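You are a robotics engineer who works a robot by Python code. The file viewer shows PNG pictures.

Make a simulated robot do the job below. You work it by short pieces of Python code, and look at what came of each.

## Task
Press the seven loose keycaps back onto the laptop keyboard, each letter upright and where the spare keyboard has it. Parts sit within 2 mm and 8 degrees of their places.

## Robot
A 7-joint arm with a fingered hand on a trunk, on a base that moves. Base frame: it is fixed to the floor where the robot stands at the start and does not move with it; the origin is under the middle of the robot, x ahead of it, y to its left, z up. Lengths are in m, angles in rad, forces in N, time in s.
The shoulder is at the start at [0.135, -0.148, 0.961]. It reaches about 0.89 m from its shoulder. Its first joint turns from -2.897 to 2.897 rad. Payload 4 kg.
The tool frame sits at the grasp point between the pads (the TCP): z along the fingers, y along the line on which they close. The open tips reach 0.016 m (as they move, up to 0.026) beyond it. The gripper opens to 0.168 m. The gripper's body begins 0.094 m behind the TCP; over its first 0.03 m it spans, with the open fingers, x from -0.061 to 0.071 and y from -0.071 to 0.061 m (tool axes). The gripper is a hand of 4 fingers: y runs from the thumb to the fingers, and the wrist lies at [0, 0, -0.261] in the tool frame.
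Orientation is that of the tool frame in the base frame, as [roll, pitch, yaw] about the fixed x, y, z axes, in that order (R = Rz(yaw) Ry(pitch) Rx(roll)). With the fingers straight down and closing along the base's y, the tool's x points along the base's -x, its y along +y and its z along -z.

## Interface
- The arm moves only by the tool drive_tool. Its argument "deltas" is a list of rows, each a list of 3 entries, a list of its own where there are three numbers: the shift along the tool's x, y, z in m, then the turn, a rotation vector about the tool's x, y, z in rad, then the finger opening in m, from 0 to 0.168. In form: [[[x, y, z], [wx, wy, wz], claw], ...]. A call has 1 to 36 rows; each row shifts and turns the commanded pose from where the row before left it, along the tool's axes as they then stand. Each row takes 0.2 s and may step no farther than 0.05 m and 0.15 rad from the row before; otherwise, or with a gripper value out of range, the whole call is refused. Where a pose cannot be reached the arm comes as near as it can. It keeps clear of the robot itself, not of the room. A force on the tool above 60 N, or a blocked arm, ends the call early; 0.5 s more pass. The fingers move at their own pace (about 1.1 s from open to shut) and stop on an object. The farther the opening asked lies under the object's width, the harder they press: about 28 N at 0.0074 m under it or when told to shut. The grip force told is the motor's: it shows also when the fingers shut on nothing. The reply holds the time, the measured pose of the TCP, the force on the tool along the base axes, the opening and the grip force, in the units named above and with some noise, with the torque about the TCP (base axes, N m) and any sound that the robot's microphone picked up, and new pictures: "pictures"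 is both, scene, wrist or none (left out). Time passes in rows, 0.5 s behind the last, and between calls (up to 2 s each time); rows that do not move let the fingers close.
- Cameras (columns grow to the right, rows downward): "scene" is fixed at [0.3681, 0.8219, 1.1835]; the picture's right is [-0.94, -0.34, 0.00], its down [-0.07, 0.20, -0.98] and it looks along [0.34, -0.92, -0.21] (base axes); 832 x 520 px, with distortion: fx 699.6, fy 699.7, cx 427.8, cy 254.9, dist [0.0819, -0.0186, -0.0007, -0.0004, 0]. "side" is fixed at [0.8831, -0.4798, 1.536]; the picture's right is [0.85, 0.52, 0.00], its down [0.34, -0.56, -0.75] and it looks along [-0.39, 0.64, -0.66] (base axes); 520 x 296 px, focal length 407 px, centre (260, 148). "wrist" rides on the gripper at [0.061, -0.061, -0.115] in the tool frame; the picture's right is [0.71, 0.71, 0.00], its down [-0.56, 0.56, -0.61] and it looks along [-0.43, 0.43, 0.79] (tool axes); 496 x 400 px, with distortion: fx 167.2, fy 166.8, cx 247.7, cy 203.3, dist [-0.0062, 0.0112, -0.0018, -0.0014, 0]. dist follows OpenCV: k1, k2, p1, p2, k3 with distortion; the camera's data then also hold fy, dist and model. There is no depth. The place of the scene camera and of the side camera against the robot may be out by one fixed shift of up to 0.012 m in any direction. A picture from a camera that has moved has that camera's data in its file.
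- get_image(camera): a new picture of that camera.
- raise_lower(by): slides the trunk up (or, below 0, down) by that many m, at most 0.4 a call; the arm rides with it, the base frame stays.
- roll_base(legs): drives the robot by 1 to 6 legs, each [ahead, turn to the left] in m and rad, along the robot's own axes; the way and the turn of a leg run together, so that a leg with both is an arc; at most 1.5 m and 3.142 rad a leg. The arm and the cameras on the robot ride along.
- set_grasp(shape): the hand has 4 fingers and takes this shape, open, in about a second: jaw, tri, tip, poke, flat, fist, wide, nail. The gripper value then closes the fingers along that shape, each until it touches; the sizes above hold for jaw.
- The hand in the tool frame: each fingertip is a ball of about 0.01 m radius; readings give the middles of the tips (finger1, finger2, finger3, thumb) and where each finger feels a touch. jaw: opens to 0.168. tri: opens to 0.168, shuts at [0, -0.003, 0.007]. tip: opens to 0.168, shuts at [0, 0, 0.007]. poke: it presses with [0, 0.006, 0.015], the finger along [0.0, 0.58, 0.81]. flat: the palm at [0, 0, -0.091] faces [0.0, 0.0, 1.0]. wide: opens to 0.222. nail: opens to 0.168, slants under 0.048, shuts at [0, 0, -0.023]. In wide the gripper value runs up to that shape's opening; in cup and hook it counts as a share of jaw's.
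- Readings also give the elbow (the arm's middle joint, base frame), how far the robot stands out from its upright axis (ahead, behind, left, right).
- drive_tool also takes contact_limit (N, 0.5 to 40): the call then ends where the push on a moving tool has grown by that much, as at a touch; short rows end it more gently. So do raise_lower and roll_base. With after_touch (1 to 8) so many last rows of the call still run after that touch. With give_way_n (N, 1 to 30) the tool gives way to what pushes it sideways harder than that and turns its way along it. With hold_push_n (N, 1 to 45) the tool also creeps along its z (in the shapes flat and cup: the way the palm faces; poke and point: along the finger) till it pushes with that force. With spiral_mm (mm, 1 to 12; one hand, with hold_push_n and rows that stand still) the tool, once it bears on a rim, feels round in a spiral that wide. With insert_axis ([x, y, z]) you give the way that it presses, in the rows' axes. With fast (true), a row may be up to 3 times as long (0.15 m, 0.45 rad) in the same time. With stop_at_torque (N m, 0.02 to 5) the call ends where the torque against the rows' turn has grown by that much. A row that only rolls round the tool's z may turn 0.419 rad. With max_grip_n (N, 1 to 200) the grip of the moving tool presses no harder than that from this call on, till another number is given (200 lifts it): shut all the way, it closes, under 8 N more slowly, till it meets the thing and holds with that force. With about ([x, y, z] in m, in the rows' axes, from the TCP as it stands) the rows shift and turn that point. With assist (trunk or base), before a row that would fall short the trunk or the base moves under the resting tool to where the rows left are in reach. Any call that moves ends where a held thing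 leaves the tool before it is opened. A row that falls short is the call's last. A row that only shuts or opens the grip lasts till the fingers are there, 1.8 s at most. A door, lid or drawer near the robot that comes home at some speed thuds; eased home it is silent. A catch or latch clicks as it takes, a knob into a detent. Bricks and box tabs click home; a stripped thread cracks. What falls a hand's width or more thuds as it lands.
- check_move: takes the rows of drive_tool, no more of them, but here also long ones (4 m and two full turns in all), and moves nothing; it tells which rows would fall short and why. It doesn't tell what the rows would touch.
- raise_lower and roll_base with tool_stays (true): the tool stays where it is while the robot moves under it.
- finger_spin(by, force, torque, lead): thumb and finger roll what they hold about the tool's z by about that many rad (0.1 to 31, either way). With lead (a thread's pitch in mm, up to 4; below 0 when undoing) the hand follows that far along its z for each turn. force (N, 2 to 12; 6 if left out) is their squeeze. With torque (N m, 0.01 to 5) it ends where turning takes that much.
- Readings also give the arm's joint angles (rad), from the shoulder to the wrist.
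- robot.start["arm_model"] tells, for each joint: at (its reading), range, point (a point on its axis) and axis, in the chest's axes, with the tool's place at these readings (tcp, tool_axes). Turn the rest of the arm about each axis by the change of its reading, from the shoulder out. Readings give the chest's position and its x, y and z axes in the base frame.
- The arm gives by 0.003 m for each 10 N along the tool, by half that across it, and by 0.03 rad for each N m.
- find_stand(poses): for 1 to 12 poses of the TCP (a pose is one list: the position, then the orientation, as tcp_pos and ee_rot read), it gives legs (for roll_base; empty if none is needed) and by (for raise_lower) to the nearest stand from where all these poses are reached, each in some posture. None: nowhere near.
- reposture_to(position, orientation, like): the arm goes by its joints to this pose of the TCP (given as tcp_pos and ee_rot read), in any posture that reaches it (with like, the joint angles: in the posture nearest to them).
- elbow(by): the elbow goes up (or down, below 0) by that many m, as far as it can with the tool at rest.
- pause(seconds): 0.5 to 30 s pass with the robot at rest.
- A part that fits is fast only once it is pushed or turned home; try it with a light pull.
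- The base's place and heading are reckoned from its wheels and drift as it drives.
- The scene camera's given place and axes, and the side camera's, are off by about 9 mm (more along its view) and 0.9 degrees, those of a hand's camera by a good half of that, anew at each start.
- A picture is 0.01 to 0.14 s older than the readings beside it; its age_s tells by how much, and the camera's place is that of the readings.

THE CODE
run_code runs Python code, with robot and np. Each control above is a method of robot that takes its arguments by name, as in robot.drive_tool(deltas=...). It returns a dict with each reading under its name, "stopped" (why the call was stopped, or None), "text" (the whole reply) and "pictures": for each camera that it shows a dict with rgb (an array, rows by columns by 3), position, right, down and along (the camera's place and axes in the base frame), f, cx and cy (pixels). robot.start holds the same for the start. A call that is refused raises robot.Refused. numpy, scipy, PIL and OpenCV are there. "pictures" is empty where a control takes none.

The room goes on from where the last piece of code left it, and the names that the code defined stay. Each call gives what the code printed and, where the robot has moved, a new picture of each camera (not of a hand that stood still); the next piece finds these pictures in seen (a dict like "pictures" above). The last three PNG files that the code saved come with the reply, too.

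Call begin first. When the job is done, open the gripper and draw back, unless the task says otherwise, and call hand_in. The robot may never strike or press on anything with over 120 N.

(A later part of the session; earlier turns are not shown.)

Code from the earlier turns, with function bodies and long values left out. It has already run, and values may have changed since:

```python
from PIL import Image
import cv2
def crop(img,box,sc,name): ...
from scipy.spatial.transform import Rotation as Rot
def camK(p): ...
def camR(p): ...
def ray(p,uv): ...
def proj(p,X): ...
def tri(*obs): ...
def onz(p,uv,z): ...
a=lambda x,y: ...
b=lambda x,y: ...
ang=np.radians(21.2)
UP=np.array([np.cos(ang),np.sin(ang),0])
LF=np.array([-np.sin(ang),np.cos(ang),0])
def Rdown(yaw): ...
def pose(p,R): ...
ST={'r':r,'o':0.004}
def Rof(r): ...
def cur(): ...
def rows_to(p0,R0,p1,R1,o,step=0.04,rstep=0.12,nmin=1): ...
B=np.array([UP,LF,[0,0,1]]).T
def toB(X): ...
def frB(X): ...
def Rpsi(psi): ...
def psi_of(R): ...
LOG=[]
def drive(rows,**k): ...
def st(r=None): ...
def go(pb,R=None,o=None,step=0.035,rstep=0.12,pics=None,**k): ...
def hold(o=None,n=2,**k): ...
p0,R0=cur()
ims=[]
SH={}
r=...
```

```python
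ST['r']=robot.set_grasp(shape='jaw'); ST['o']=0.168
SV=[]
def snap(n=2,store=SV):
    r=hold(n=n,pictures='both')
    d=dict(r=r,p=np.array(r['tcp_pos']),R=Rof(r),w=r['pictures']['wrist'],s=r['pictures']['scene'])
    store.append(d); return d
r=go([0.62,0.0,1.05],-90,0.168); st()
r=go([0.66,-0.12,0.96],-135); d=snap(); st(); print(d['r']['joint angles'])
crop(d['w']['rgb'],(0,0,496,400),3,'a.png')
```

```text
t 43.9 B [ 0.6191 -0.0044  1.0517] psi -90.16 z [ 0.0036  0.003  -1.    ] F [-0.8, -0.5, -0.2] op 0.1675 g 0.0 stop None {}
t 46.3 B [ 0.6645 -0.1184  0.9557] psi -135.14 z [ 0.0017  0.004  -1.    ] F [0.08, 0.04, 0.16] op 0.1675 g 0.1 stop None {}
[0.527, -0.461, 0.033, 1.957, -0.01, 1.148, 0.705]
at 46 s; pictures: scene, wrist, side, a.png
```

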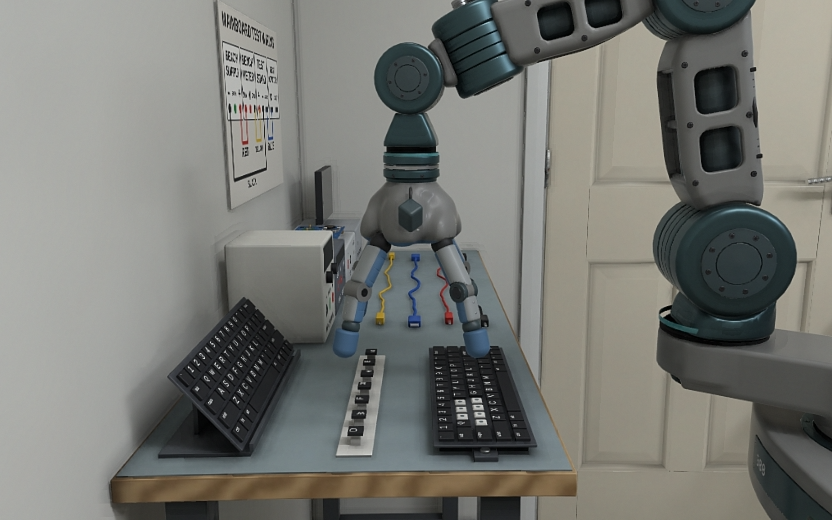

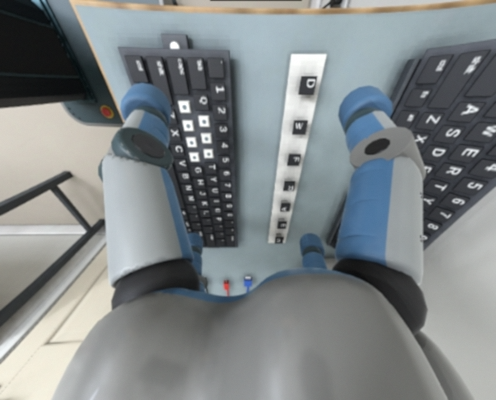

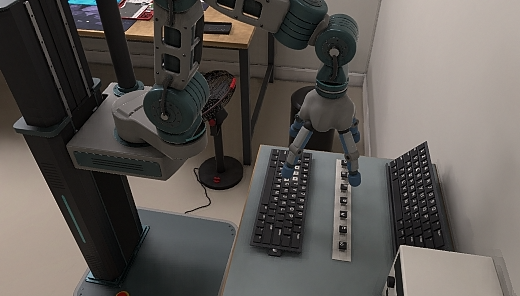

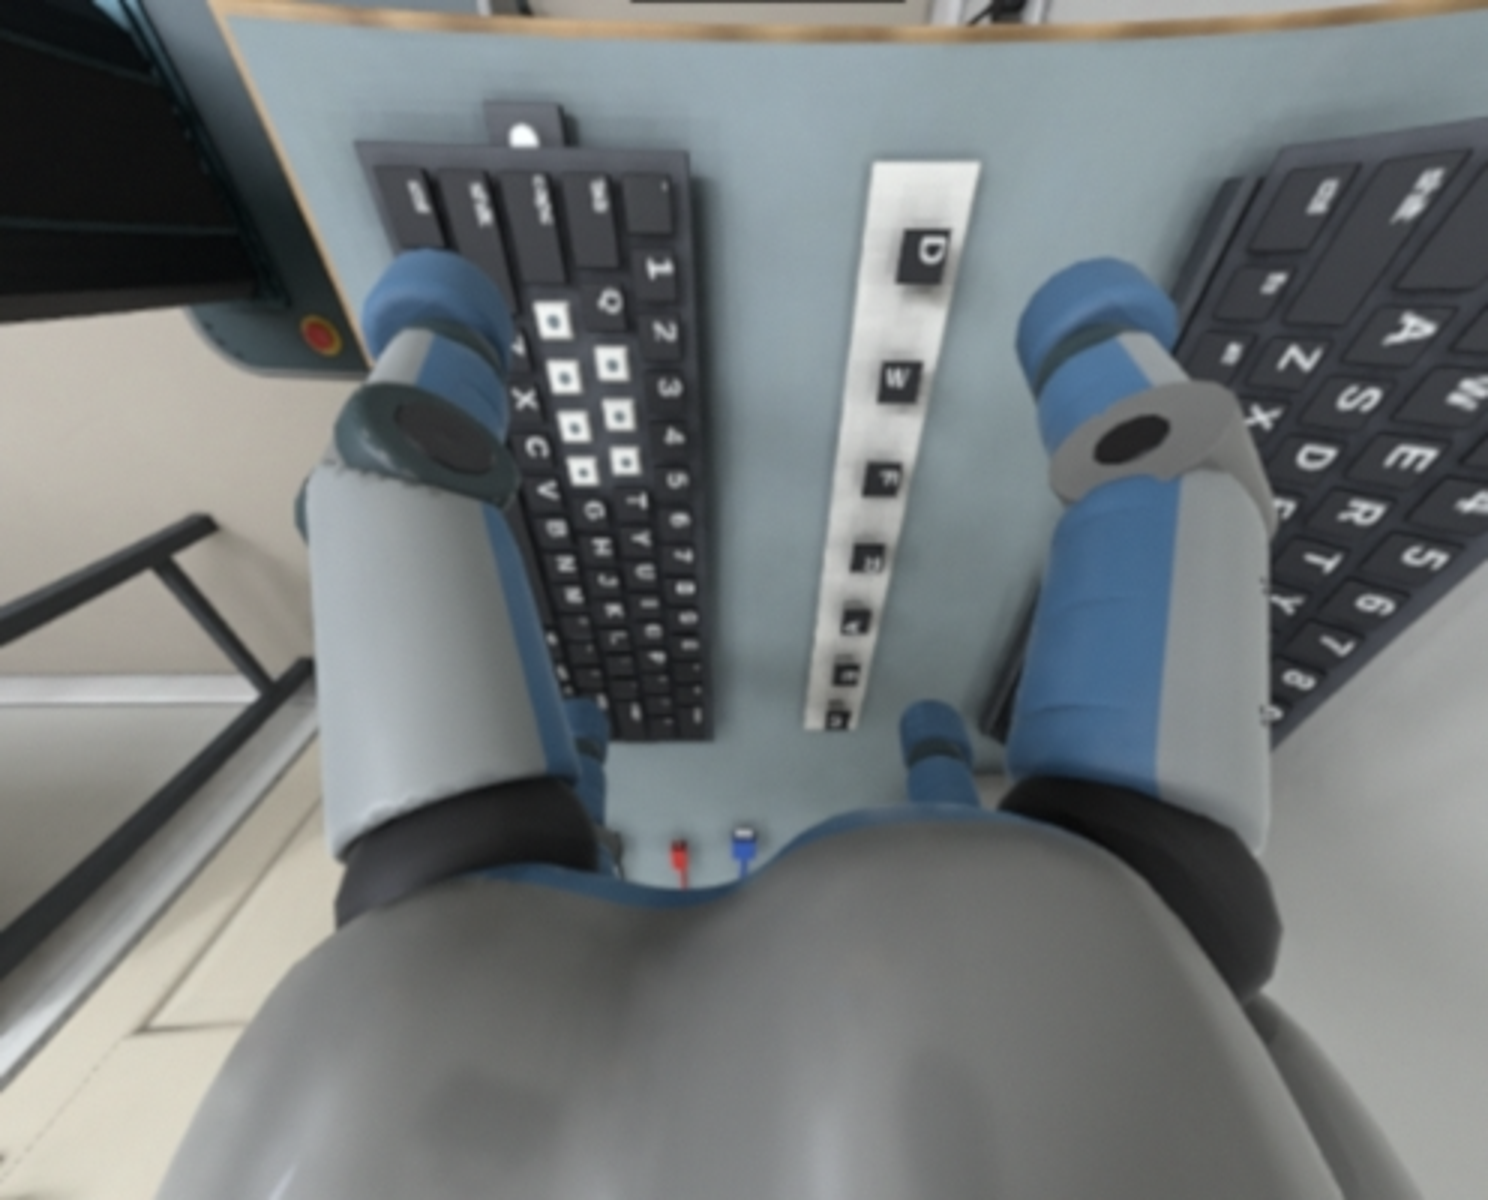

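```python
CMD={}
def sync(n=2):
    r=hold(n=n); CMD['p'],CMD['R']=cur(); return r
def go(pb,R=None,o=None,step=0.035,rstep=0.12,pics=None,tail=0,**k):
    p0,R0=CMD['p'],CMD['R']
    if R is None: R=R0
    elif np.isscalar(R): R=Rpsi(R)
    o=ST['o'] if o is None else o
    rows=rows_to(p0,R0,frB(pb),R,o,step,rstep)+[[[0,0,0],[0,0,0],float(o)]]*tail
    for i in range(0,len(rows),36):
        kk=dict(k)
        if pics and i+36>=len(rows): kk['pictures']=pics
        r=drive(rows[i:i+36],**kk)
        if r['stopped']:
            print('STOPPED',r['stopped']); CMD['p'],CMD['R']=cur(); return r
    CMD['p'],CMD['R']=frB(pb),R
    return r
sync()
def camoff(psi): return toB(Rpsi(psi)@np.array([0.061,-0.061,0]))
M0=np.array([0.592,-0.075,0])
for psi,back,z in [(-135,0.02,0.95),(-180,0.03,0.95),(-90,0.03,0.95),(-45,0.03,0.95),(0,0.03,0.95),(45,0.03,0.95)]:
    c=camoff(psi); pb=M0-c*(1-back/0.086); pb[2]=z
    go(pb,psi); d=snap(); print(psi,pb); st(); print(d['r']['joint angles'])
def sheet(ims,n,name,sc=1):
    ims=list(ims)
    while len(ims)%n: ims.append(np.zeros_like(ims[0]))
    im=np.vstack([np.hstack(ims[i:i+n]) for i in range(0,len(ims),n)])
    if sc!=1: im=cv2.resize(im,None,fx=sc,fy=sc,interpolation=cv2.INTER_CUBIC)
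    Image.fromarray(im).save(name)
sheet([d['w']['rgb'][:300] for d in SV[1:]],3,'a.png',1.3)
```

```text
-135 [ 0.592  -0.1412  0.95  ]
t 48.4 B [ 0.5891 -0.1421  0.9516] psi -135.14 z [-0.0053 -0.0061 -1.    ] F [0.26, 0.12, -0.09] op 0.1675 g 0.0 stop None {}
[0.648, -0.546, -0.185, 2.213, 0.014, 1.117, 0.649]
-180 [ 0.5523 -0.1147  0.95  ]
t 50.7 B [ 0.5483 -0.1144  0.9506] psi -179.89 z [-0.001  -0.0056 -1.    ] F [0.09, -0.21, -0.15] op 0.1675 g 0.0 stop None {}
[0.508, -0.419, -0.41, 2.403, 0.016, 1.147, 1.44]
-90 [ 0.6317 -0.1147  0.95  ]
t 54.3 B [ 0.628  -0.1143  0.9504] psi -90.28 z [-0.0056 -0.006  -1.    ] F [0.3, 0.04, 0.0] op 0.1675 g 0.0 stop None {}
[0.649, -0.656, -0.044, 2.072, 0.012, 1.121, -0.024]
-45 [ 0.6482 -0.075   0.95  ]
t 56.6 B [ 0.6436 -0.0723  0.9497] psi -45.18 z [-0.0082 -0.0053 -1.    ] F [-0.05, -0.11, 0.47] op 0.1675 g 0.0 stop None {}
[0.644, -0.782, 0.021, 1.998, 0.009, 1.127, -0.679]
0 [ 0.6317 -0.0353  0.95  ]
t 58.9 B [ 0.628  -0.0345  0.9498] psi 0.15 z [ 0.     -0.0036 -1.    ] F [0.14, -0.14, -0.26] op 0.1675 g 0.2 stop None {}
[0.66, -0.935, -0.01, 2.033, 0.005, 1.121, -1.328]
45 [ 0.592  -0.0188  0.95  ]
t 61.3 B [ 0.5859 -0.0191  0.9496] psi 45.13 z [-0.0003 -0.0068 -1.    ] F [0.18, -0.18, -0.22] op 0.1675 g 0.1 stop None {}
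[0.717, -1.105, -0.105, 2.136, 0.012, 1.11, -2.005]
at 61 s; pictures: scene, wrist, side, a.png
```

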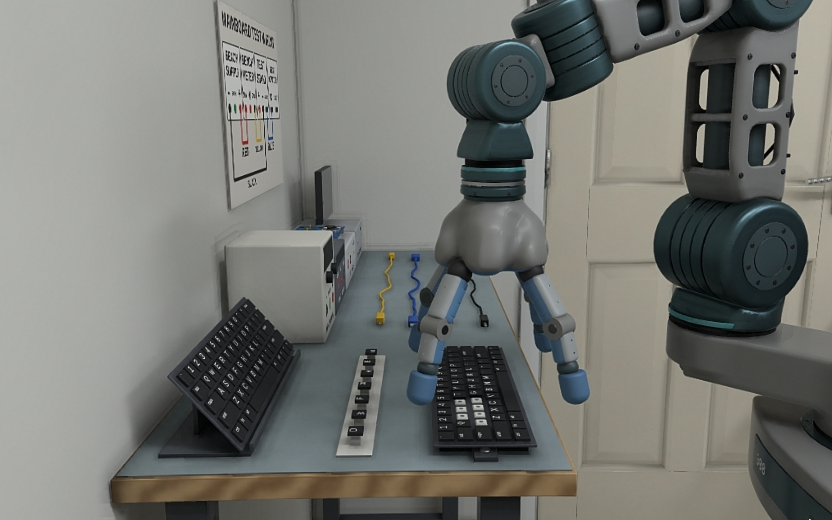

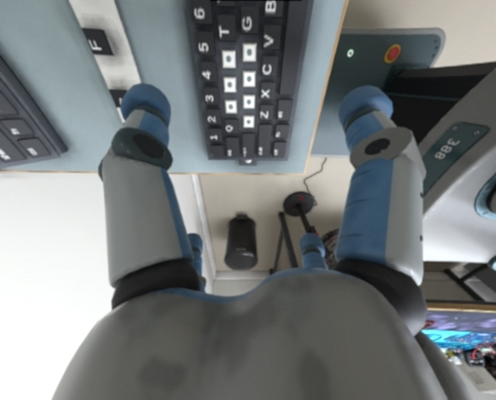

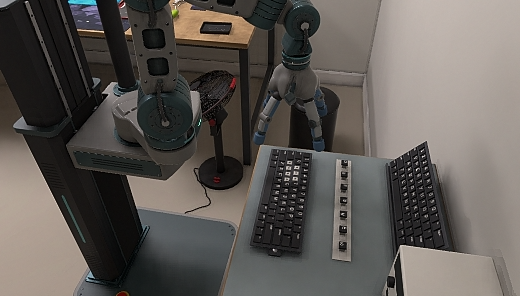

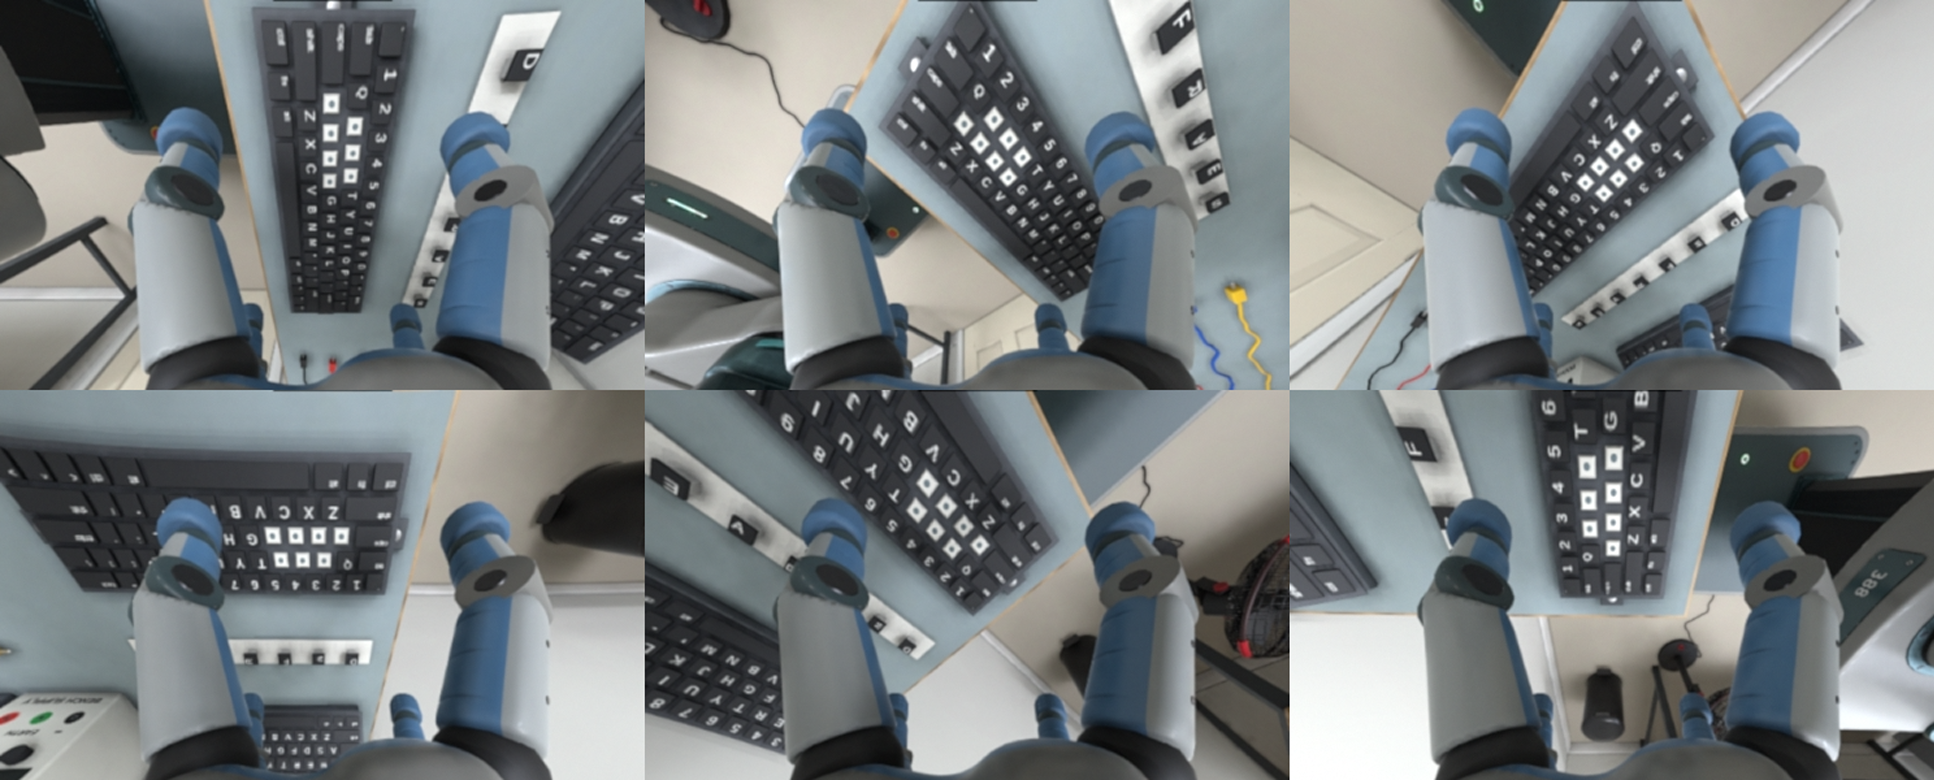

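```python
from scipy.optimize import least_squares
from scipy import ndimage as ndi
# nominal hand-eye
Ts=[];Rs=[]
for d in SV:
    Ts.append(d['R'].T@(d['w']['position']-d['p'])); Rs.append(d['R'].T@camR(d['w']))
print(np.mean(Ts,0),np.std(Ts,0)); T0=np.mean(Ts,0); RC0=Rot.from_matrix(Rs).mean().as_matrix(); print(RC0)
HE=np.zeros(6)
def wcam(d,he=None):
    he=HE if he is None else he
    w=dict(d['w']); Rc=d['R']@RC0@Rot.from_rotvec(he[3:6]).as_matrix()
    w['position']=d['p']+d['R']@(T0+he[:3]); w['right'],w['down'],w['along']=Rc.T
    return w
def rect(cam,c,half,z,res=0.0002):
    # top-down picture: up=+u, right=-l ; half=(hu,hl)
    nu=int(round(2*half[0]/res));nl=int(round(2*half[1]/res))
    uu=c[0]+half[0]-(np.arange(nu)+.5)*res; ll=c[1]+half[1]-(np.arange(nl)+.5)*res
    U,L=np.meshgrid(uu,ll,indexing='ij')
    X=frB(np.stack([U,L,np.full_like(U,z)],-1).reshape(-1,3))
    uv=fproj(cam,X).reshape(nu,nl,2).astype(np.float32)
    im=cv2.remap(cam['rgb'],uv[...,0],uv[...,1],cv2.INTER_CUBIC)
    f=lambda x,y:np.array([c[0]+half[0]-(y+.5)*res,c[1]+half[1]-(x+.5)*res,z])
    return im,f
def fproj(p,X):
    K,d=camK(p); Xc=(np.atleast_2d(X)-np.array(p['position']))@camR(p)
    x=Xc[:,0]/Xc[:,2];y=Xc[:,1]/Xc[:,2];r2=x*x+y*y;k=1+d[0]*r2+d[1]*r2*r2+d[4]*r2**3
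    xd=x*k+2*d[2]*x*y+d[3]*(r2+2*x*x); yd=y*k+d[2]*(r2+2*y*y)+2*d[3]*x*y
    return np.stack([K[0,0]*xd+K[0,2],K[1,1]*yd+K[1,2]],-1)
sheet([rect(wcam(d),(0.592,-0.075),(0.05,0.07),0.855,0.0003)[0] for d in SV],4,'a.png')
```

```text
[ 0.0602 -0.0616 -0.1159] [0.0009 0.0006 0.0004]
[[ 0.707  -0.5582 -0.4342]
 [ 0.7072  0.5574  0.435 ]
 [-0.0008 -0.6147  0.7888]]
at 61 s; pictures: a.png
```

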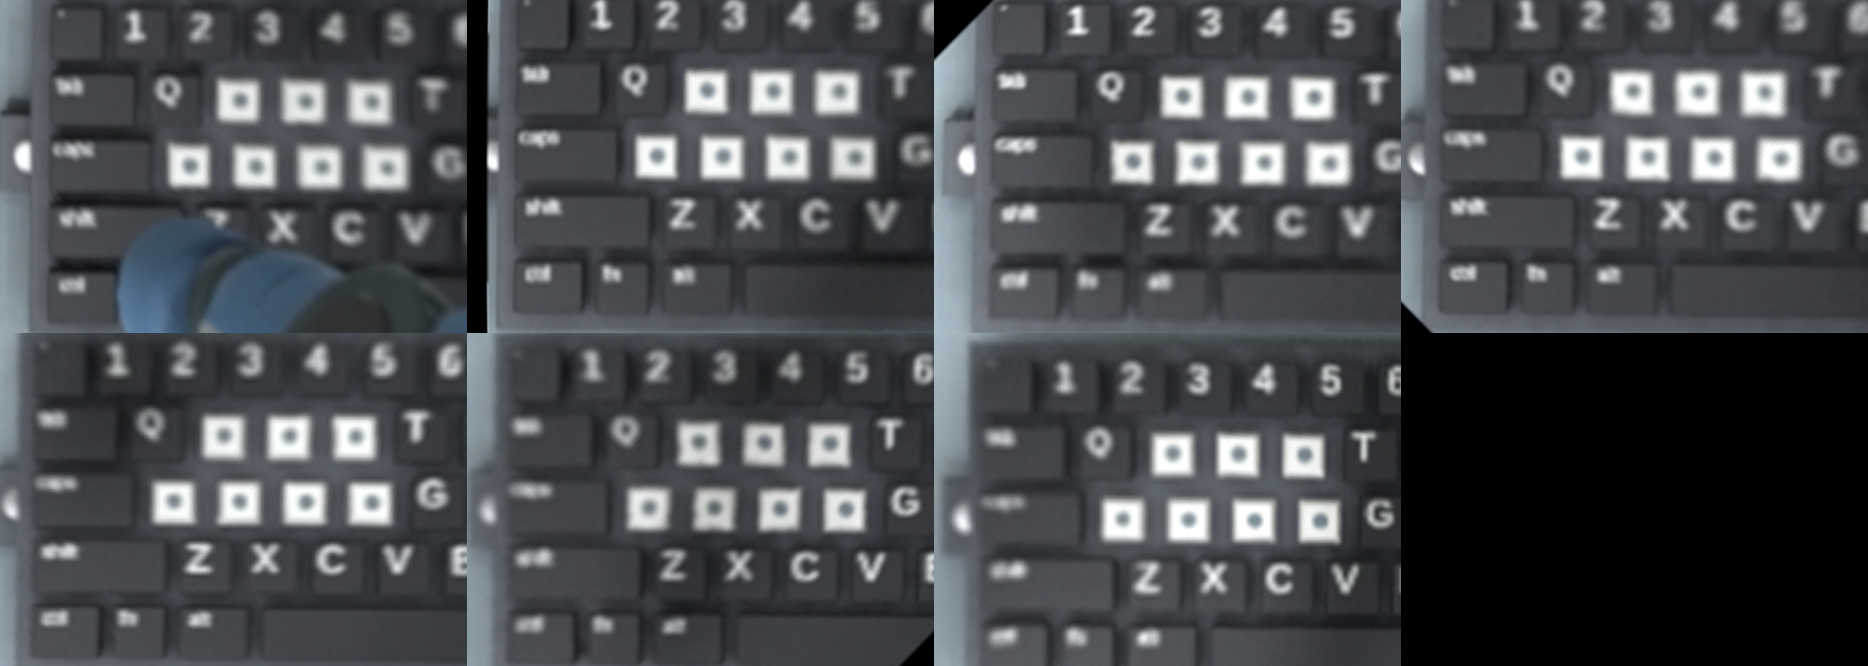

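```python
NAMES=['W','E','R','A','S','D','F']
GR={'W':(1,0.75),'E':(1,1.75),'R':(1,2.75),'A':(0,0),'S':(0,1),'D':(0,2),'F':(0,3)}
def dots(d,z=0.855,c=(0.592,-0.075)):
    cam=wcam(d); im,f=rect(cam,c,(0.04,0.06),z,0.0002)
    g=im.astype(float).mean(2); th=(np.percentile(g,97)+np.percentile(g,40))/2
    m=ndi.binary_fill_holes(g>th); m=ndi.binary_opening(m,np.ones((25,25)))
    lab,n=ndi.label(m); out=[]
    for i in range(1,n+1):
        mm=lab==i; A=mm.sum()*0.04
        if not 110<A<220: continue
        y,x=ndi.center_of_mass(mm); sq=f(x,y)
        inner=ndi.binary_erosion(mm,np.ones((21,21)))
        w=np.clip((np.percentile(g[inner],80)-g)-20,0,None)*inner
        if w.sum()<100: continue
        y2,x2=ndi.center_of_mass(w); dt=f(x2,y2)
        out.append((sq,dt,A))
    return cam,out
OBS=[]
for i,d in enumerate(SV):
    cam,o=dots(d); print(i,len(o),[round(x[2]) for x in o],np.mean([x[1]-x[0] for x in o],0)*1000)
    if len(o)!=7: continue
    o.sort(key=lambda x:-x[0][0]); o=sorted(o[:3],key=lambda x:-x[0][1])+sorted(o[3:],key=lambda x:-x[0][1])
    OBS.append((d,fproj(cam,frB([x[0] for x in o])),fproj(cam,frB([x[1] for x in o]))))
def mounts(k):
    u,l,z,th,pu,pl=k[:6]; c,s_=np.cos(th),np.sin(th)
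    out=[]
    for n in NAMES:
        a_,b_=GR[n][0]*pu,-GR[n][1]*pl
        out.append([u+c*a_-s_*b_,l+s_*a_+c*b_,z])
    return np.array(out)
def wcam2(d,he):
    w=dict(d['w']); R=camR(w); Rc=R@Rot.from_rotvec(he[3:6]).as_matrix()
    w['position']=np.array(w['position'])+d['R']@he[:3]; w['right'],w['down'],w['along']=Rc.T; return w
def fit(fn,which=1):
    def res(x):
        M=frB(mounts(x[6:]))
        return np.concatenate([(fproj(fn(o[0],x[:6]),M)-o[which]).ravel() for o in OBS]+[x[:3]/0.005*0.3,x[3:6]/0.01*0.3])
    q=least_squares(res,[0]*6+[0.59,-0.06,0.855,0,0.019,0.019],x_scale=1e-3)
    rr=q.fun[:-6].reshape(len(OBS),7,2); print(q.x[:6],q.x[6:],'rms',rr.std()); print(rr.mean(1).T)
    print('sd',np.sqrt(np.diag(np.linalg.inv(q.jac.T@q.jac)))*rr.std()*1000)
    return q.x
x1=fit(wcam);x2=fit(wcam2)
print(np.array(Ts)-T0); print([Rot.from_matrix(RC0.T@R).as_rotvec() for R in Rs])
```

```text
0 7 [143, 148, 144, 143, 147, 152, 152] [ 0.2114 -0.6801  0.    ]
1 7 [147, 152, 154, 143, 153, 149, 139] [ 0.4552 -0.616   0.    ]
2 7 [138, 149, 149, 133, 141, 146, 147] [ 0.3192 -0.4893  0.    ]
3 7 [146, 155, 159, 143, 154, 145, 146] [ 0.5406 -0.5082  0.    ]
4 7 [146, 156, 152, 146, 146, 151, 151] [ 0.5077 -0.3279  0.    ]
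5 7 [141, 134, 143, 147, 128, 137, 145] [ 0.4481 -0.2724  0.    ]
6 7 [142, 144, 140, 146, 150, 146, 134] [ 0.3535 -0.3193  0.    ]
[-0.0054 -0.0043  0.0027  0.0008  0.0179 -0.0033] [ 0.5906 -0.0622  0.8587  0.0035  0.0189  0.019 ] rms 0.48717995506934186
[[ 0.068   0.1465  0.4174 -0.2689 -0.613   1.1873 -0.9262]
 [ 0.0626  0.0155  0.2068 -0.4319  0.0936 -0.1419  0.1779]]
sd [ 2.1965  2.4712  7.722  11.4584  9.8185  5.9479  0.1478  0.1507  7.9177  4.8024  0.1712  0.111 ]
[-0.0078 -0.0079  0.0211 -0.0033  0.0379  0.0046] [ 0.5912 -0.062   0.8393  0.0076  0.019   0.0192] rms 0.5887232003513084
[[ 0.174   0.0104  0.7265 -0.8961  0.1007  0.711  -0.8205]
 [ 0.0483 -0.431   0.2404  0.5758 -1.1066  0.5141  0.1407]]
sd [ 2.7043  2.9826  9.3181 13.9249 11.7921  7.167   0.1796  0.1839  9.5455  5.7918  0.2073  0.1328]
[[ 0.0004 -0.0005  0.    ]
 [ 0.0004  0.001   0.0007]
 [ 0.0001 -0.0007  0.0004]
 [ 0.0013  0.0006  0.0001]
 [-0.0018  0.0004 -0.0002]
 [ 0.0002 -0.0002 -0.0007]
 [-0.0006 -0.0006 -0.0002]]
[array([-0.0014,  0.0008,  0.0009]), array([ 0.0013, -0.0014,  0.0002]), array([ 0.0007,  0.0011, -0.0011]), array([ 0.0017, -0.0003, -0.0015]), array([-0.0015,  0.0008, -0.0002]), array([-0.0003, -0.    ,  0.0004]), array([-0.0005, -0.001 ,  0.0012])]
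at 61 s; pictures: none, as the robot has not moved
```

```python
def view(pb,R):
    r=go(pb,R)
    assert not r['stopped']
    d=snap(); st(); return d
def tilt(psi,deg):  # lean so that the camera looks more straight down (deg>0) 
    ax=np.array([0.7071,0.7071,0]); return Rpsi(psi)@Rot.from_rotvec(ax*np.radians(-deg)).as_matrix()
print(B.T@tilt(45,15)@RC0[:,2], B.T@Rpsi(45)@RC0[:,2])
view([0.592,-0.03,0.91],45)
view([0.66,-0.12,0.92],45)
view([0.69,-0.19,0.93],45)
view([0.69,-0.08,0.93],45)
view([0.62,-0.075,0.91],-45)
view([0.592,-0.11,0.91],-135)
view([0.69,-0.10,0.93],-135)
view([0.69,-0.17,0.93],-135)
for l in [-0.26,-0.21,-0.15,-0.09,-0.03]:
    view([0.65,l,0.91],-225)
print(ST['r']['joint angles'])
sheet([d['w']['rgb'][:260,60:440] for d in SV[7:]],5,'a.png',1)
```

```text
[-0.0006  0.7979 -0.6028] [-0.0006  0.6147 -0.7888]
t 62.7 B [ 0.5884 -0.0302  0.9104] psi 45.13 z [-0.0024 -0.0061 -1.    ] F [0.0, -0.3, 0.05] op 0.1675 g 0.0 stop None {}
t 64.5 B [ 0.6538 -0.116   0.9204] psi 45.18 z [-0.0031 -0.0054 -1.    ] F [-0.02, -0.05, -0.18] op 0.1675 g 0.1 stop None {}
t 66.0 B [ 0.6844 -0.1875  0.9304] psi 45.13 z [-0.001  -0.0047 -1.    ] F [0.18, -0.25, -0.06] op 0.1675 g 0.0 stop None {}
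t 67.7 B [ 0.6856 -0.0789  0.9295] psi 45.07 z [-0.0017 -0.004  -1.    ] F [0.07, 0.08, -0.04] op 0.1675 g 0.1 stop None {}
t 71.6 B [ 0.617  -0.0729  0.909 ] psi -45.07 z [-0.0011 -0.0054 -1.    ] F [-0.14, -0.35, 0.17] op 0.1675 g 0.1 stop None {}
t 75.3 B [ 0.5878 -0.1097  0.9111] psi -134.85 z [ 0.0011 -0.0054 -1.    ] F [0.09, -0.18, 0.29] op 0.1675 g 0.1 stop None {}
t 76.8 B [ 0.6846 -0.1002  0.9307] psi -134.85 z [ 0.0011 -0.0068 -1.    ] F [0.37, 0.34, -0.22] op 0.1675 g 0.0 stop None {}
t 78.1 B [ 0.6873 -0.1681  0.9307] psi -134.74 z [-0.0017 -0.0025 -1.    ] F [-0.34, 0.17, 0.08] op 0.1675 g 0.0 stop None {}
t 81.8 B [ 0.6446 -0.2591  0.9119] psi 135.19 z [-0.0047 -0.0018 -1.    ] F [0.02, -0.4, 0.15] op 0.1675 g 0.0 stop None {}
t 83.2 B [ 0.6475 -0.2085  0.9115] psi 135.19 z [-0.0047 -0.0018 -1.    ] F [0.12, 0.12, -0.23] op 0.1675 g 0.1 stop None {}
t 84.5 B [ 0.6472 -0.1472  0.9109] psi 135.25 z [-0.0061 -0.0019 -1.    ] F [-0.12, -0.33, -0.06] op 0.1675 g 0.1 stop None {}
t 85.9 B [ 0.6453 -0.0888  0.9123] psi 135.25 z [-0.0061 -0.0019 -1.    ] F [0.15, 0.09, 0.46] op 0.1675 g 0.1 stop None {}
t 87.2 B [ 0.6449 -0.0266  0.9113] psi 135.14 z [-0.0061 -0.0004 -1.    ] F [0.11, -0.28, -0.19] op 0.1675 g 0.1 stop None {}
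[0.14, -0.18, -0.047, 2.218, 0.002, 0.976, 2.367]
at 87 s; pictures: scene, wrist, side, a.png
```

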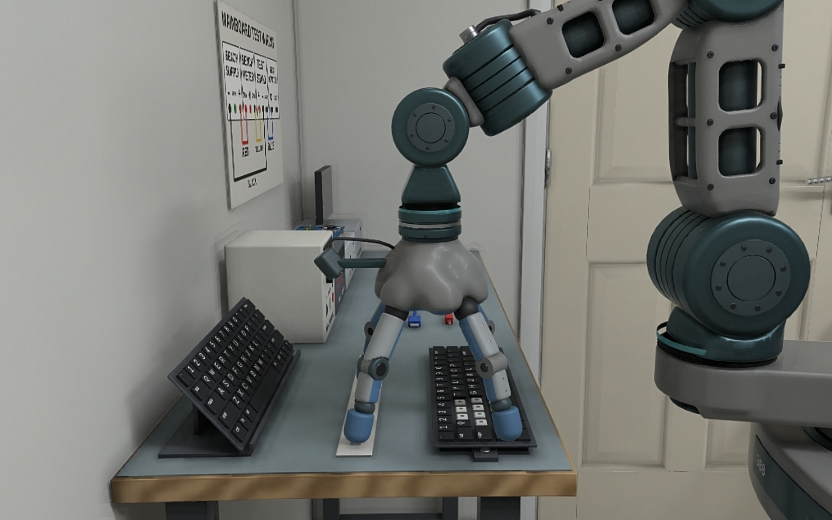

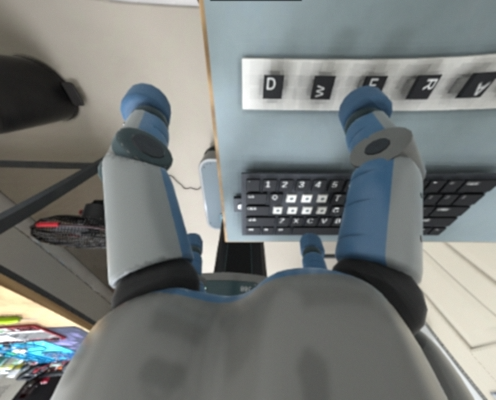

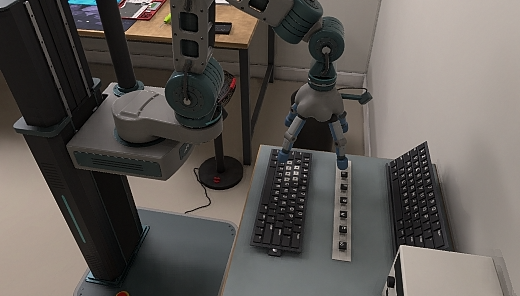

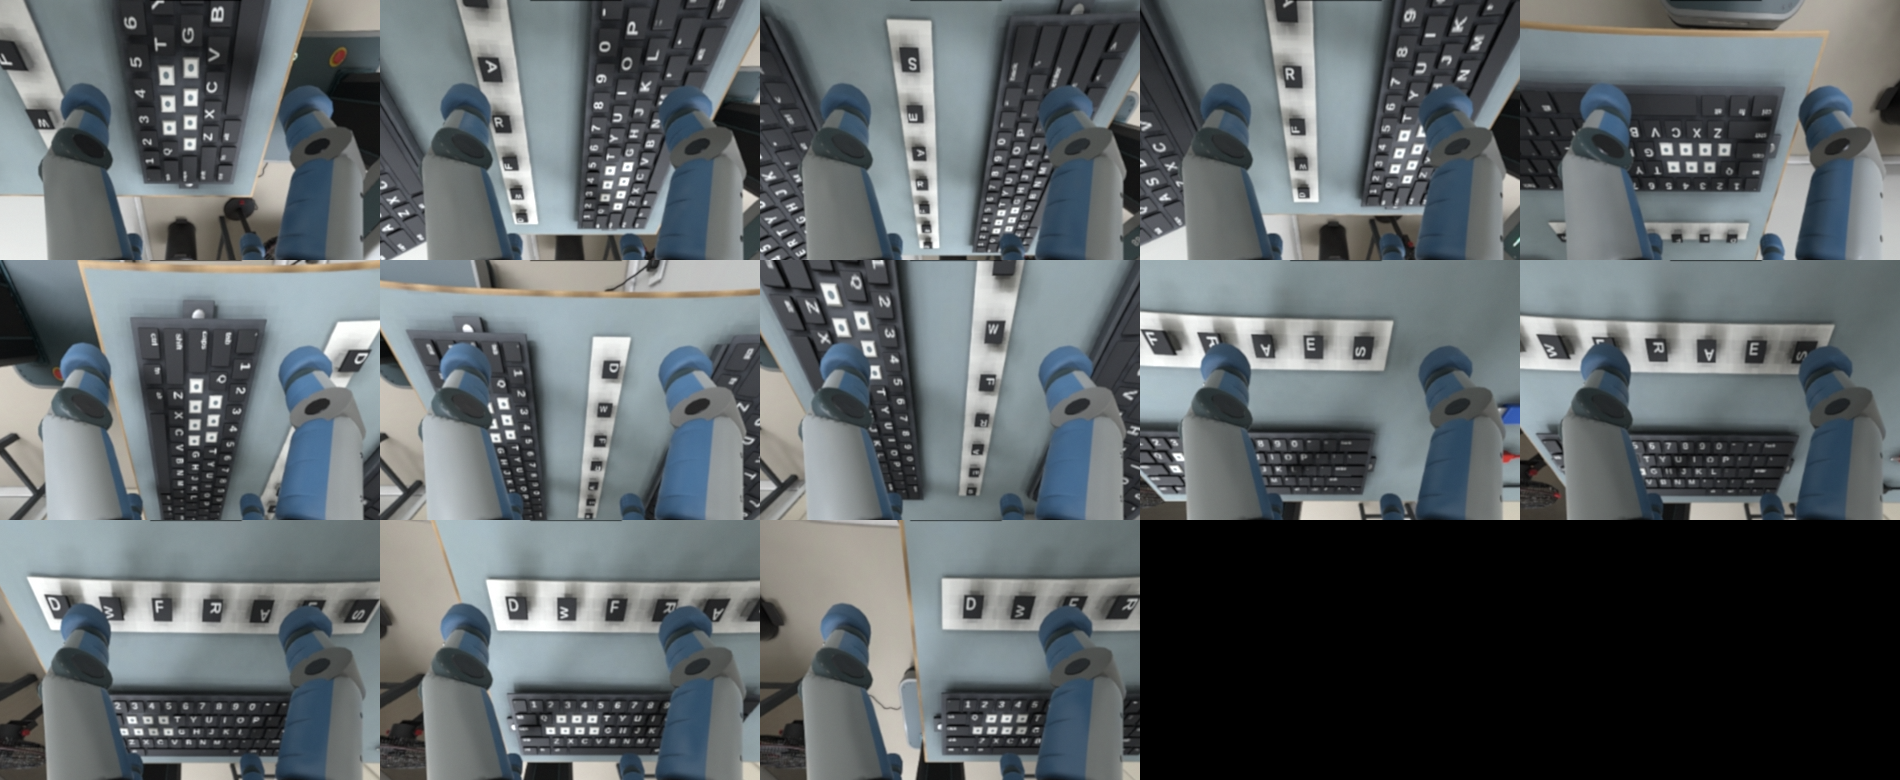

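```python
def aim(R,target,z,row=120):
    # TCP place so that target shows at the middle column, given row
    dirc=B.T@R@RC0@np.array([0,(row-203)/167,1]); off=B.T@R@T0
    k=(target[2]-(z+off[2]))/dirc[2]
    pb=np.array(target)-k*dirc-off; return pb
Mc=np.array([0.598,-0.092,0.855])
go([0.62,-0.06,0.96],-180)
for psi,tl,row in [(-180,-22,130),(-135,20,110),(-135,-25,130),(-45,-22,130),(0,-22,130),(45,-25,130),(45,20,110)]:
    R=tilt(psi,tl); pb=aim(R,Mc,0.96,row)
    rows=rows_to(CMD['p'],CMD['R'],frB(pb),R,0.168)
    t=robot.check_move(deltas=rows)['text']; print(psi,tl,pb,t[:60])
    if t.startswith('every'): view(pb,R)
go([0.6,-0.09,0.96],0)
sheet([d['w']['rgb'][:260,60:440] for d in SV[20:]],4,'a.png',1)
```

```text
-180 -22 [ 0.5495 -0.1417  0.96  ] every row is in reach
fingertips at the last pose, as now be
t 90.9 B [ 0.5437 -0.1389  0.9627] psi -177.85 z [ 0.2628  0.2635 -0.9282] F [0.24, 0.21, -0.01] op 0.1675 g 0.0 stop None {}
-135 20 [ 0.5988 -0.1111  0.96  ] every row is in reach
fingertips at the last pose, as now be
t 93.5 B [ 0.5953 -0.1091  0.9612] psi -133.02 z [-0.0008 -0.3469 -0.9379] F [-0.18, 0.3, 0.04] op 0.1675 g 0.1 stop None {}
-135 -25 [ 0.5988 -0.1676  0.96  ] every row is in reach
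fingertips at the last pose, as now be
t 95.8 B [ 0.5949 -0.1668  0.9613] psi -132.01 z [-0.0057  0.4193 -0.9078] F [-0.28, 0.09, -0.01] op 0.1675 g 0.2 stop None {}
-45 -22 [ 0.6675 -0.0912  0.96  ] every row is in reach
fingertips at the last pose, as now be
t 99.5 B [ 0.6634 -0.0905  0.9603] psi -42.82 z [-0.3742 -0.0026 -0.9274] F [0.11, 0.35, -0.02] op 0.1675 g 0.0 stop None {}
0 -22 [ 0.6465 -0.0423  0.96  ] every row is in reach
fingertips at the last pose, as now be
t 101.8 B [ 0.6427 -0.0408  0.9604] psi 2.33 z [-0.2662 -0.2684 -0.9258] F [-0.14, 0.3, -0.05] op 0.1675 g 0.0 stop None {}
45 -25 [ 0.5972 -0.0164  0.96  ] every row is in reach
fingertips at the last pose, as now be
t 104.1 B [ 0.5943 -0.015   0.9605] psi 48.10 z [-0.0009 -0.4261 -0.9047] F [-0.25, 0.2, 0.0] op 0.1675 g 0.1 stop None {}
45 20 [ 0.5972 -0.0729  0.96  ] every row is in reach
fingertips at the last pose, as now be
t 106.6 B [ 0.592  -0.0715  0.9625] psi 46.73 z [-0.0011  0.3417 -0.9398] F [-0.23, 0.06, -0.52] op 0.1675 g 0.0 stop None {}
at 109 s; pictures: scene, wrist, side, a.png
```

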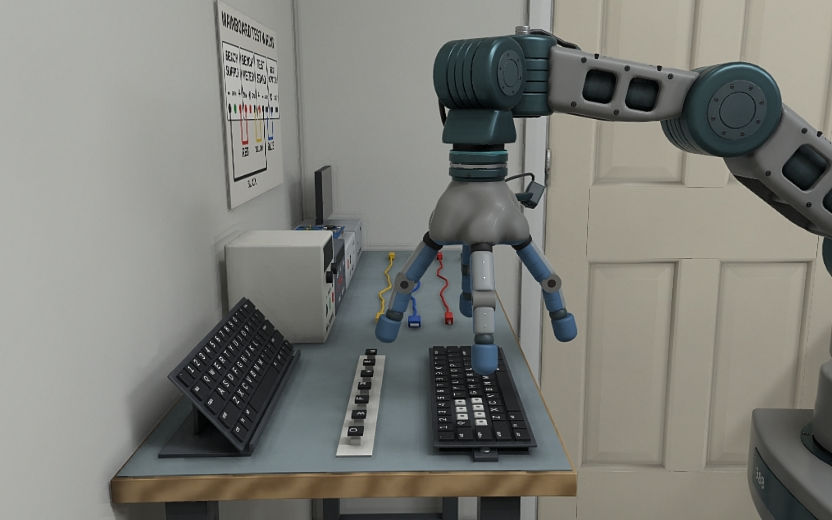

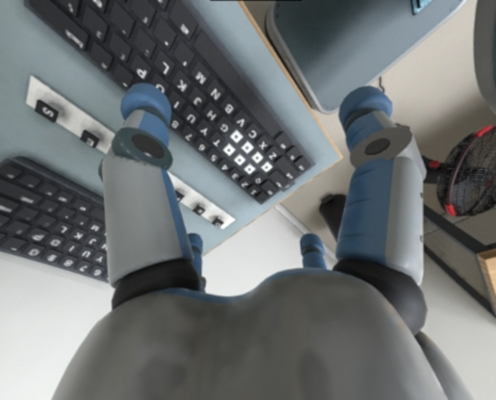

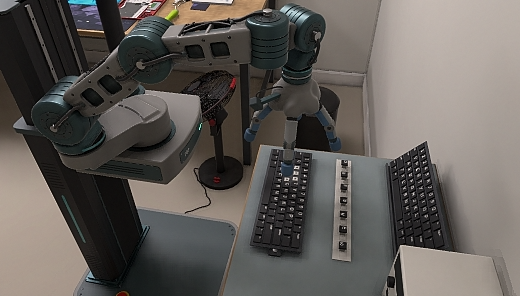

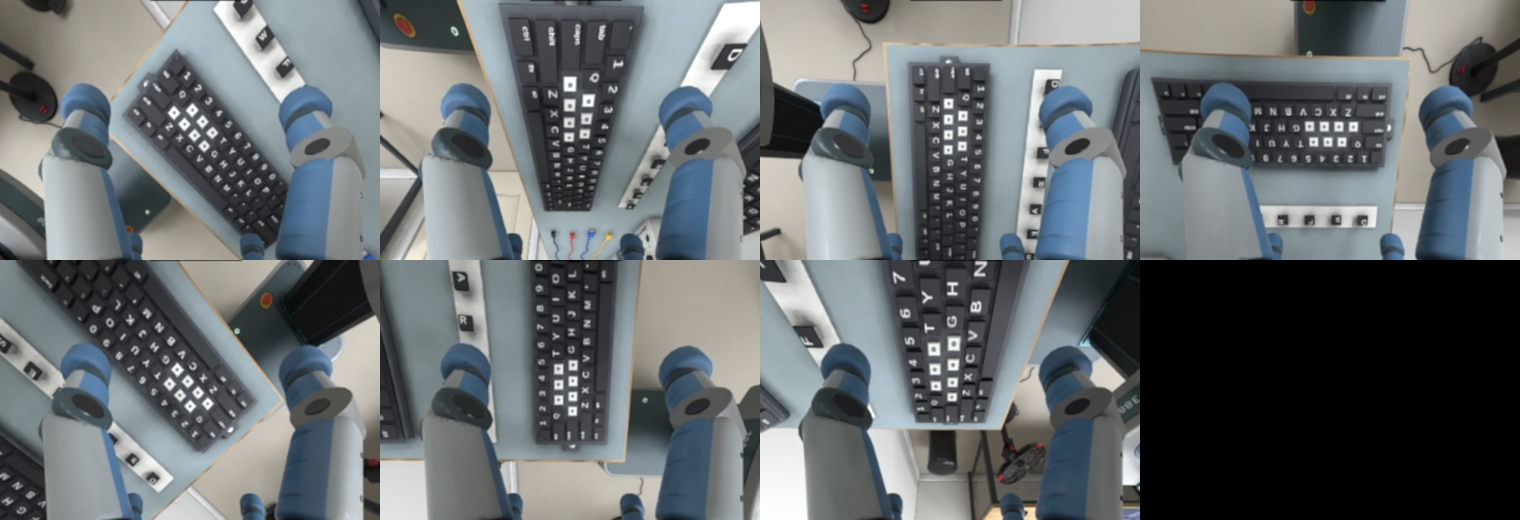

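```python
print(ST['r']['joint angles'],ST['r']['chest position'],ST['r']['trunk travel left (down, up)'])
HE=x1[:6].copy(); KB=x1[6:].copy()
def detect(d,KB):
    cam,o=dots(d,z=KB[2],c=(0.6,-0.09)); M=mounts(KB); out={}
    for sq,dt,A in o:
        e=np.linalg.norm(M-sq,axis=1); j=e.argmin()
        if e[j]<0.006 and A>115: out[j]=(fproj(cam,frB(sq))[0],fproj(cam,frB(dt))[0])
    return out
def fitall(views,which=0,fn=None,sp=0.0006,sr=0.001,verbose=True):
    fn=fn or wcam
    DET=[(d,detect(d,KB)) for d in views]; DET=[(d,o) for d,o in DET if len(o)>=4]
    n=len(DET)
    def res(x):
        M=frB(mounts(x[6:12])); out=[]
        for i,(d,o) in enumerate(DET):
            e=x[12+6*i:18+6*i]; dd=dict(d); dd['p']=d['p']+e[:3]; dd['R']=d['R']@Rot.from_rotvec(e[3:]).as_matrix()
            js=list(o); out.append((fproj(fn(dd,x[:6]),M[js])-np.array([o[j][which] for j in js])).ravel()/0.2)
            out.append(e/np.array([sp]*3+[sr]*3))
        return np.concatenate(out+[x[:3]/0.005,x[3:6]/0.01])
    q=least_squares(res,np.r_[HE,KB,np.zeros(6*n)],x_scale=1e-3)
    print(n,'HE',q.x[:6],'KB',q.x[6:12],'chi',q.fun.std())
    print('sd',np.sqrt(np.diag(np.linalg.inv(q.jac.T@q.jac)))[:12]*1000)
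    if verbose: print(toB(q.x[12:].reshape(n,6)[:,:3]).T*1000)
    return q.x
xa=fitall(SV,0); HE=xa[:6];KB=xa[6:12]
xa=fitall(SV,0,verbose=False); xb=fitall(SV,1)
```

```text
[2.042, -2.077, 0.794, 0.778, -0.843, 1.571, -0.717] [0.1346, 0.0496, 1.0268] [-0.517, 0.073]
25 HE [-0.005  -0.0027 -0.0028  0.0052  0.0121 -0.0045] KB [ 0.5908 -0.062   0.8654  0.0019  0.0189  0.0189] chi 0.4795543729911834
sd [0.556  0.4783 0.8454 2.4451 2.5111 2.079  0.1631 0.1631 0.646  2.3656 0.0557 0.0461]
[[-0.1444  0.1145  0.1179 -0.2857  0.4071 -0.5621  1.216  -0.2942  0.3331 -0.0864  0.3344  0.1993  0.4908 -0.3203 -0.6903  0.1663  0.7536 -0.1319  0.5619
  -1.1363  0.2613 -0.431   0.3397 -0.9375 -0.2757]
 [-0.0263  0.0805 -0.1908  0.067  -0.5378  1.0533  0.6527 -0.1068  0.6781  0.0617 -0.4198 -0.2792  0.2419  0.1098  0.3661 -0.4573  0.6397 -0.7443 -1.0654
   0.0185 -0.1248 -0.027  -0.2848  0.0863  0.2085]
 [ 0.3089 -0.1681  0.1528 -0.3756  0.0688  0.2265  0.2602 -0.2046  0.1906  0.2463 -0.1342  0.2888 -0.6492  0.254   0.1726 -0.0868 -0.3452  0.2364  0.0992
  -0.2319 -0.0119  0.2129 -0.3024  0.2864 -0.4942]]
25 HE [-0.005  -0.0027 -0.0029  0.0054  0.0122 -0.0045] KB [ 0.5908 -0.062   0.8654  0.002   0.0188  0.0189] chi 0.4767277873919584
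sd [0.5561 0.4784 0.8454 2.4451 2.5114 2.0791 0.1631 0.1631 0.6459 2.3656 0.0557 0.0461]
25 HE [-0.0048 -0.0028 -0.0029  0.0043  0.0119 -0.0046] KB [ 0.5912 -0.0622  0.8661  0.0006  0.019   0.019 ] chi 0.36288301928045447
sd [0.5513 0.4748 0.844  2.4274 2.5024 2.0742 0.1625 0.1625 0.6455 2.3633 0.0559 0.0462]
[[-0.1216  0.127   0.1562 -0.3178  0.4788 -0.4993  1.2836 -0.2843  0.2278 -0.1719  0.3235  0.1765  0.5247 -0.3026 -0.6231  0.1121  0.6896 -0.2231  0.5963
  -1.0507  0.2853 -0.4887  0.3778 -1.0106 -0.2653]
 [ 0.0272  0.1508 -0.2305  0.0934 -0.6275  0.9842  0.6482 -0.0932  0.7537 -0.0145 -0.2776 -0.3979  0.4604  0.1333  0.2348 -0.5057  0.5976 -0.5621 -1.1027
   0.1836 -0.132  -0.1153 -0.3419 -0.0106  0.1442]
 [ 0.307  -0.2108  0.2404 -0.1503 -0.021   0.3776 -0.0902 -0.426   0.2325  0.078  -0.1757  0.1878 -0.3592  0.2109  0.419  -0.2083 -0.3805  0.1124  0.1127
   0.092  -0.069   0.1157 -0.1396  0.1146 -0.3699]]
at 109 s; pictures: none, as the robot has not moved
```

```python
HE=xb[:6].copy(); KB=xb[6:12].copy(); KB[:2]=(xa[6:8]+xb[6:8])/2; KB[4:6]=0.019
# refined poses
k=0
for d in SV:
    d['pp'],d['RR']=d['p'],d['R']
    if len(detect(d,KB))>=4:
        e=xb[12+6*k:18+6*k]; k+=1; d['pp']=d['p']+e[:3]; d['RR']=d['R']@Rot.from_rotvec(e[3:]).as_matrix()
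print(k)
def wc(d): return wcam(dict(d,p=d.get('pp',d['p']),R=d.get('RR',d['R'])))
# mask of hand in wrist picture (jaw open)
stack=np.array([d['w']['rgb'].astype(float) for d in SV])
HM=np.zeros((400,496),np.uint8)
cv2.fillPoly(HM,[np.array([(118,88),(145,78),(174,95),(178,175),(195,232),(206,238),(206,288),(250,285),(297,262),(297,232),(325,230),(335,250),(343,165),(335,100),(360,82),(397,92),(400,125),(428,160),(430,330),(495,399),(40,399),(105,300),(95,160),(118,125)])],1)
def visible(cam,pb,half):
    c=np.array([[pb[0]+a_*half,pb[1]+b_*half,pb[2]] for a_ in(-1,0,1) for b_ in(-1,0,1)])
    uv=fproj(cam,frB(c))
    if (uv<4).any() or (uv[:,0]>491).any() or (uv[:,1]>395).any(): return False
    return not HM[uv[:,1].astype(int),uv[:,0].astype(int)].any()
def sweep(c,half,zs,maxd=0.27):
    cams=[wc(d) for d in SV]; cams=[m for m in cams if visible(m,(c[0],c[1],zs.mean()),half+0.002) and np.linalg.norm(toB(m['position'])-[c[0],c[1],zs.mean()])<maxd]
    sc=[]
    for z in zs:
        A=np.array([rect(m,c,(half,half),z,0.0004)[0].astype(float).mean(2).ravel() for m in cams])
        A-=A.mean(1,keepdims=True);A/=np.linalg.norm(A,axis=1,keepdims=True); sc.append((A.mean(0)**2).sum())
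    return zs[np.argmax(sc)],max(sc),len(cams)
zs=np.arange(0.858,0.878,0.0003)
for n,(du,dl) in {'Q':(1,0.25),'T':(1,-3.75),'G':(0,-4),'X':(-1,-1.5),'3':(2,-1.25),'C':(-1,-2.5)}.items():
    print(n,sweep((KB[0]+du*0.019+0.002,KB[1]+dl*0.019+0.002),0.006,zs))
print('mount',sweep((KB[0],KB[1]-0.019),0.008,zs))
sheet([rect(wc(SV[i]),(0.715,-0.16),(0.025,0.15),0.869,0.0002)[0] for i in (9,10,13,16,17,18)],1,'a.png')
```

```text
25
Q (np.float64(0.8675999999999989), np.float64(0.9565273060401127), 21)
T (np.float64(0.8675999999999989), np.float64(0.9531629344608709), 22)
G (np.float64(0.8675999999999989), np.float64(0.9392649477914432), 21)
X (np.float64(0.8675999999999989), np.float64(0.9665418024645158), 20)
3 (np.float64(0.8675999999999989), np.float64(0.9563381658473411), 25)
C (np.float64(0.8675999999999989), np.float64(0.9454582540133696), 20)
mount (np.float64(0.8654999999999992), np.float64(0.9818670193072129), 20)
at 109 s; pictures: a.png
```

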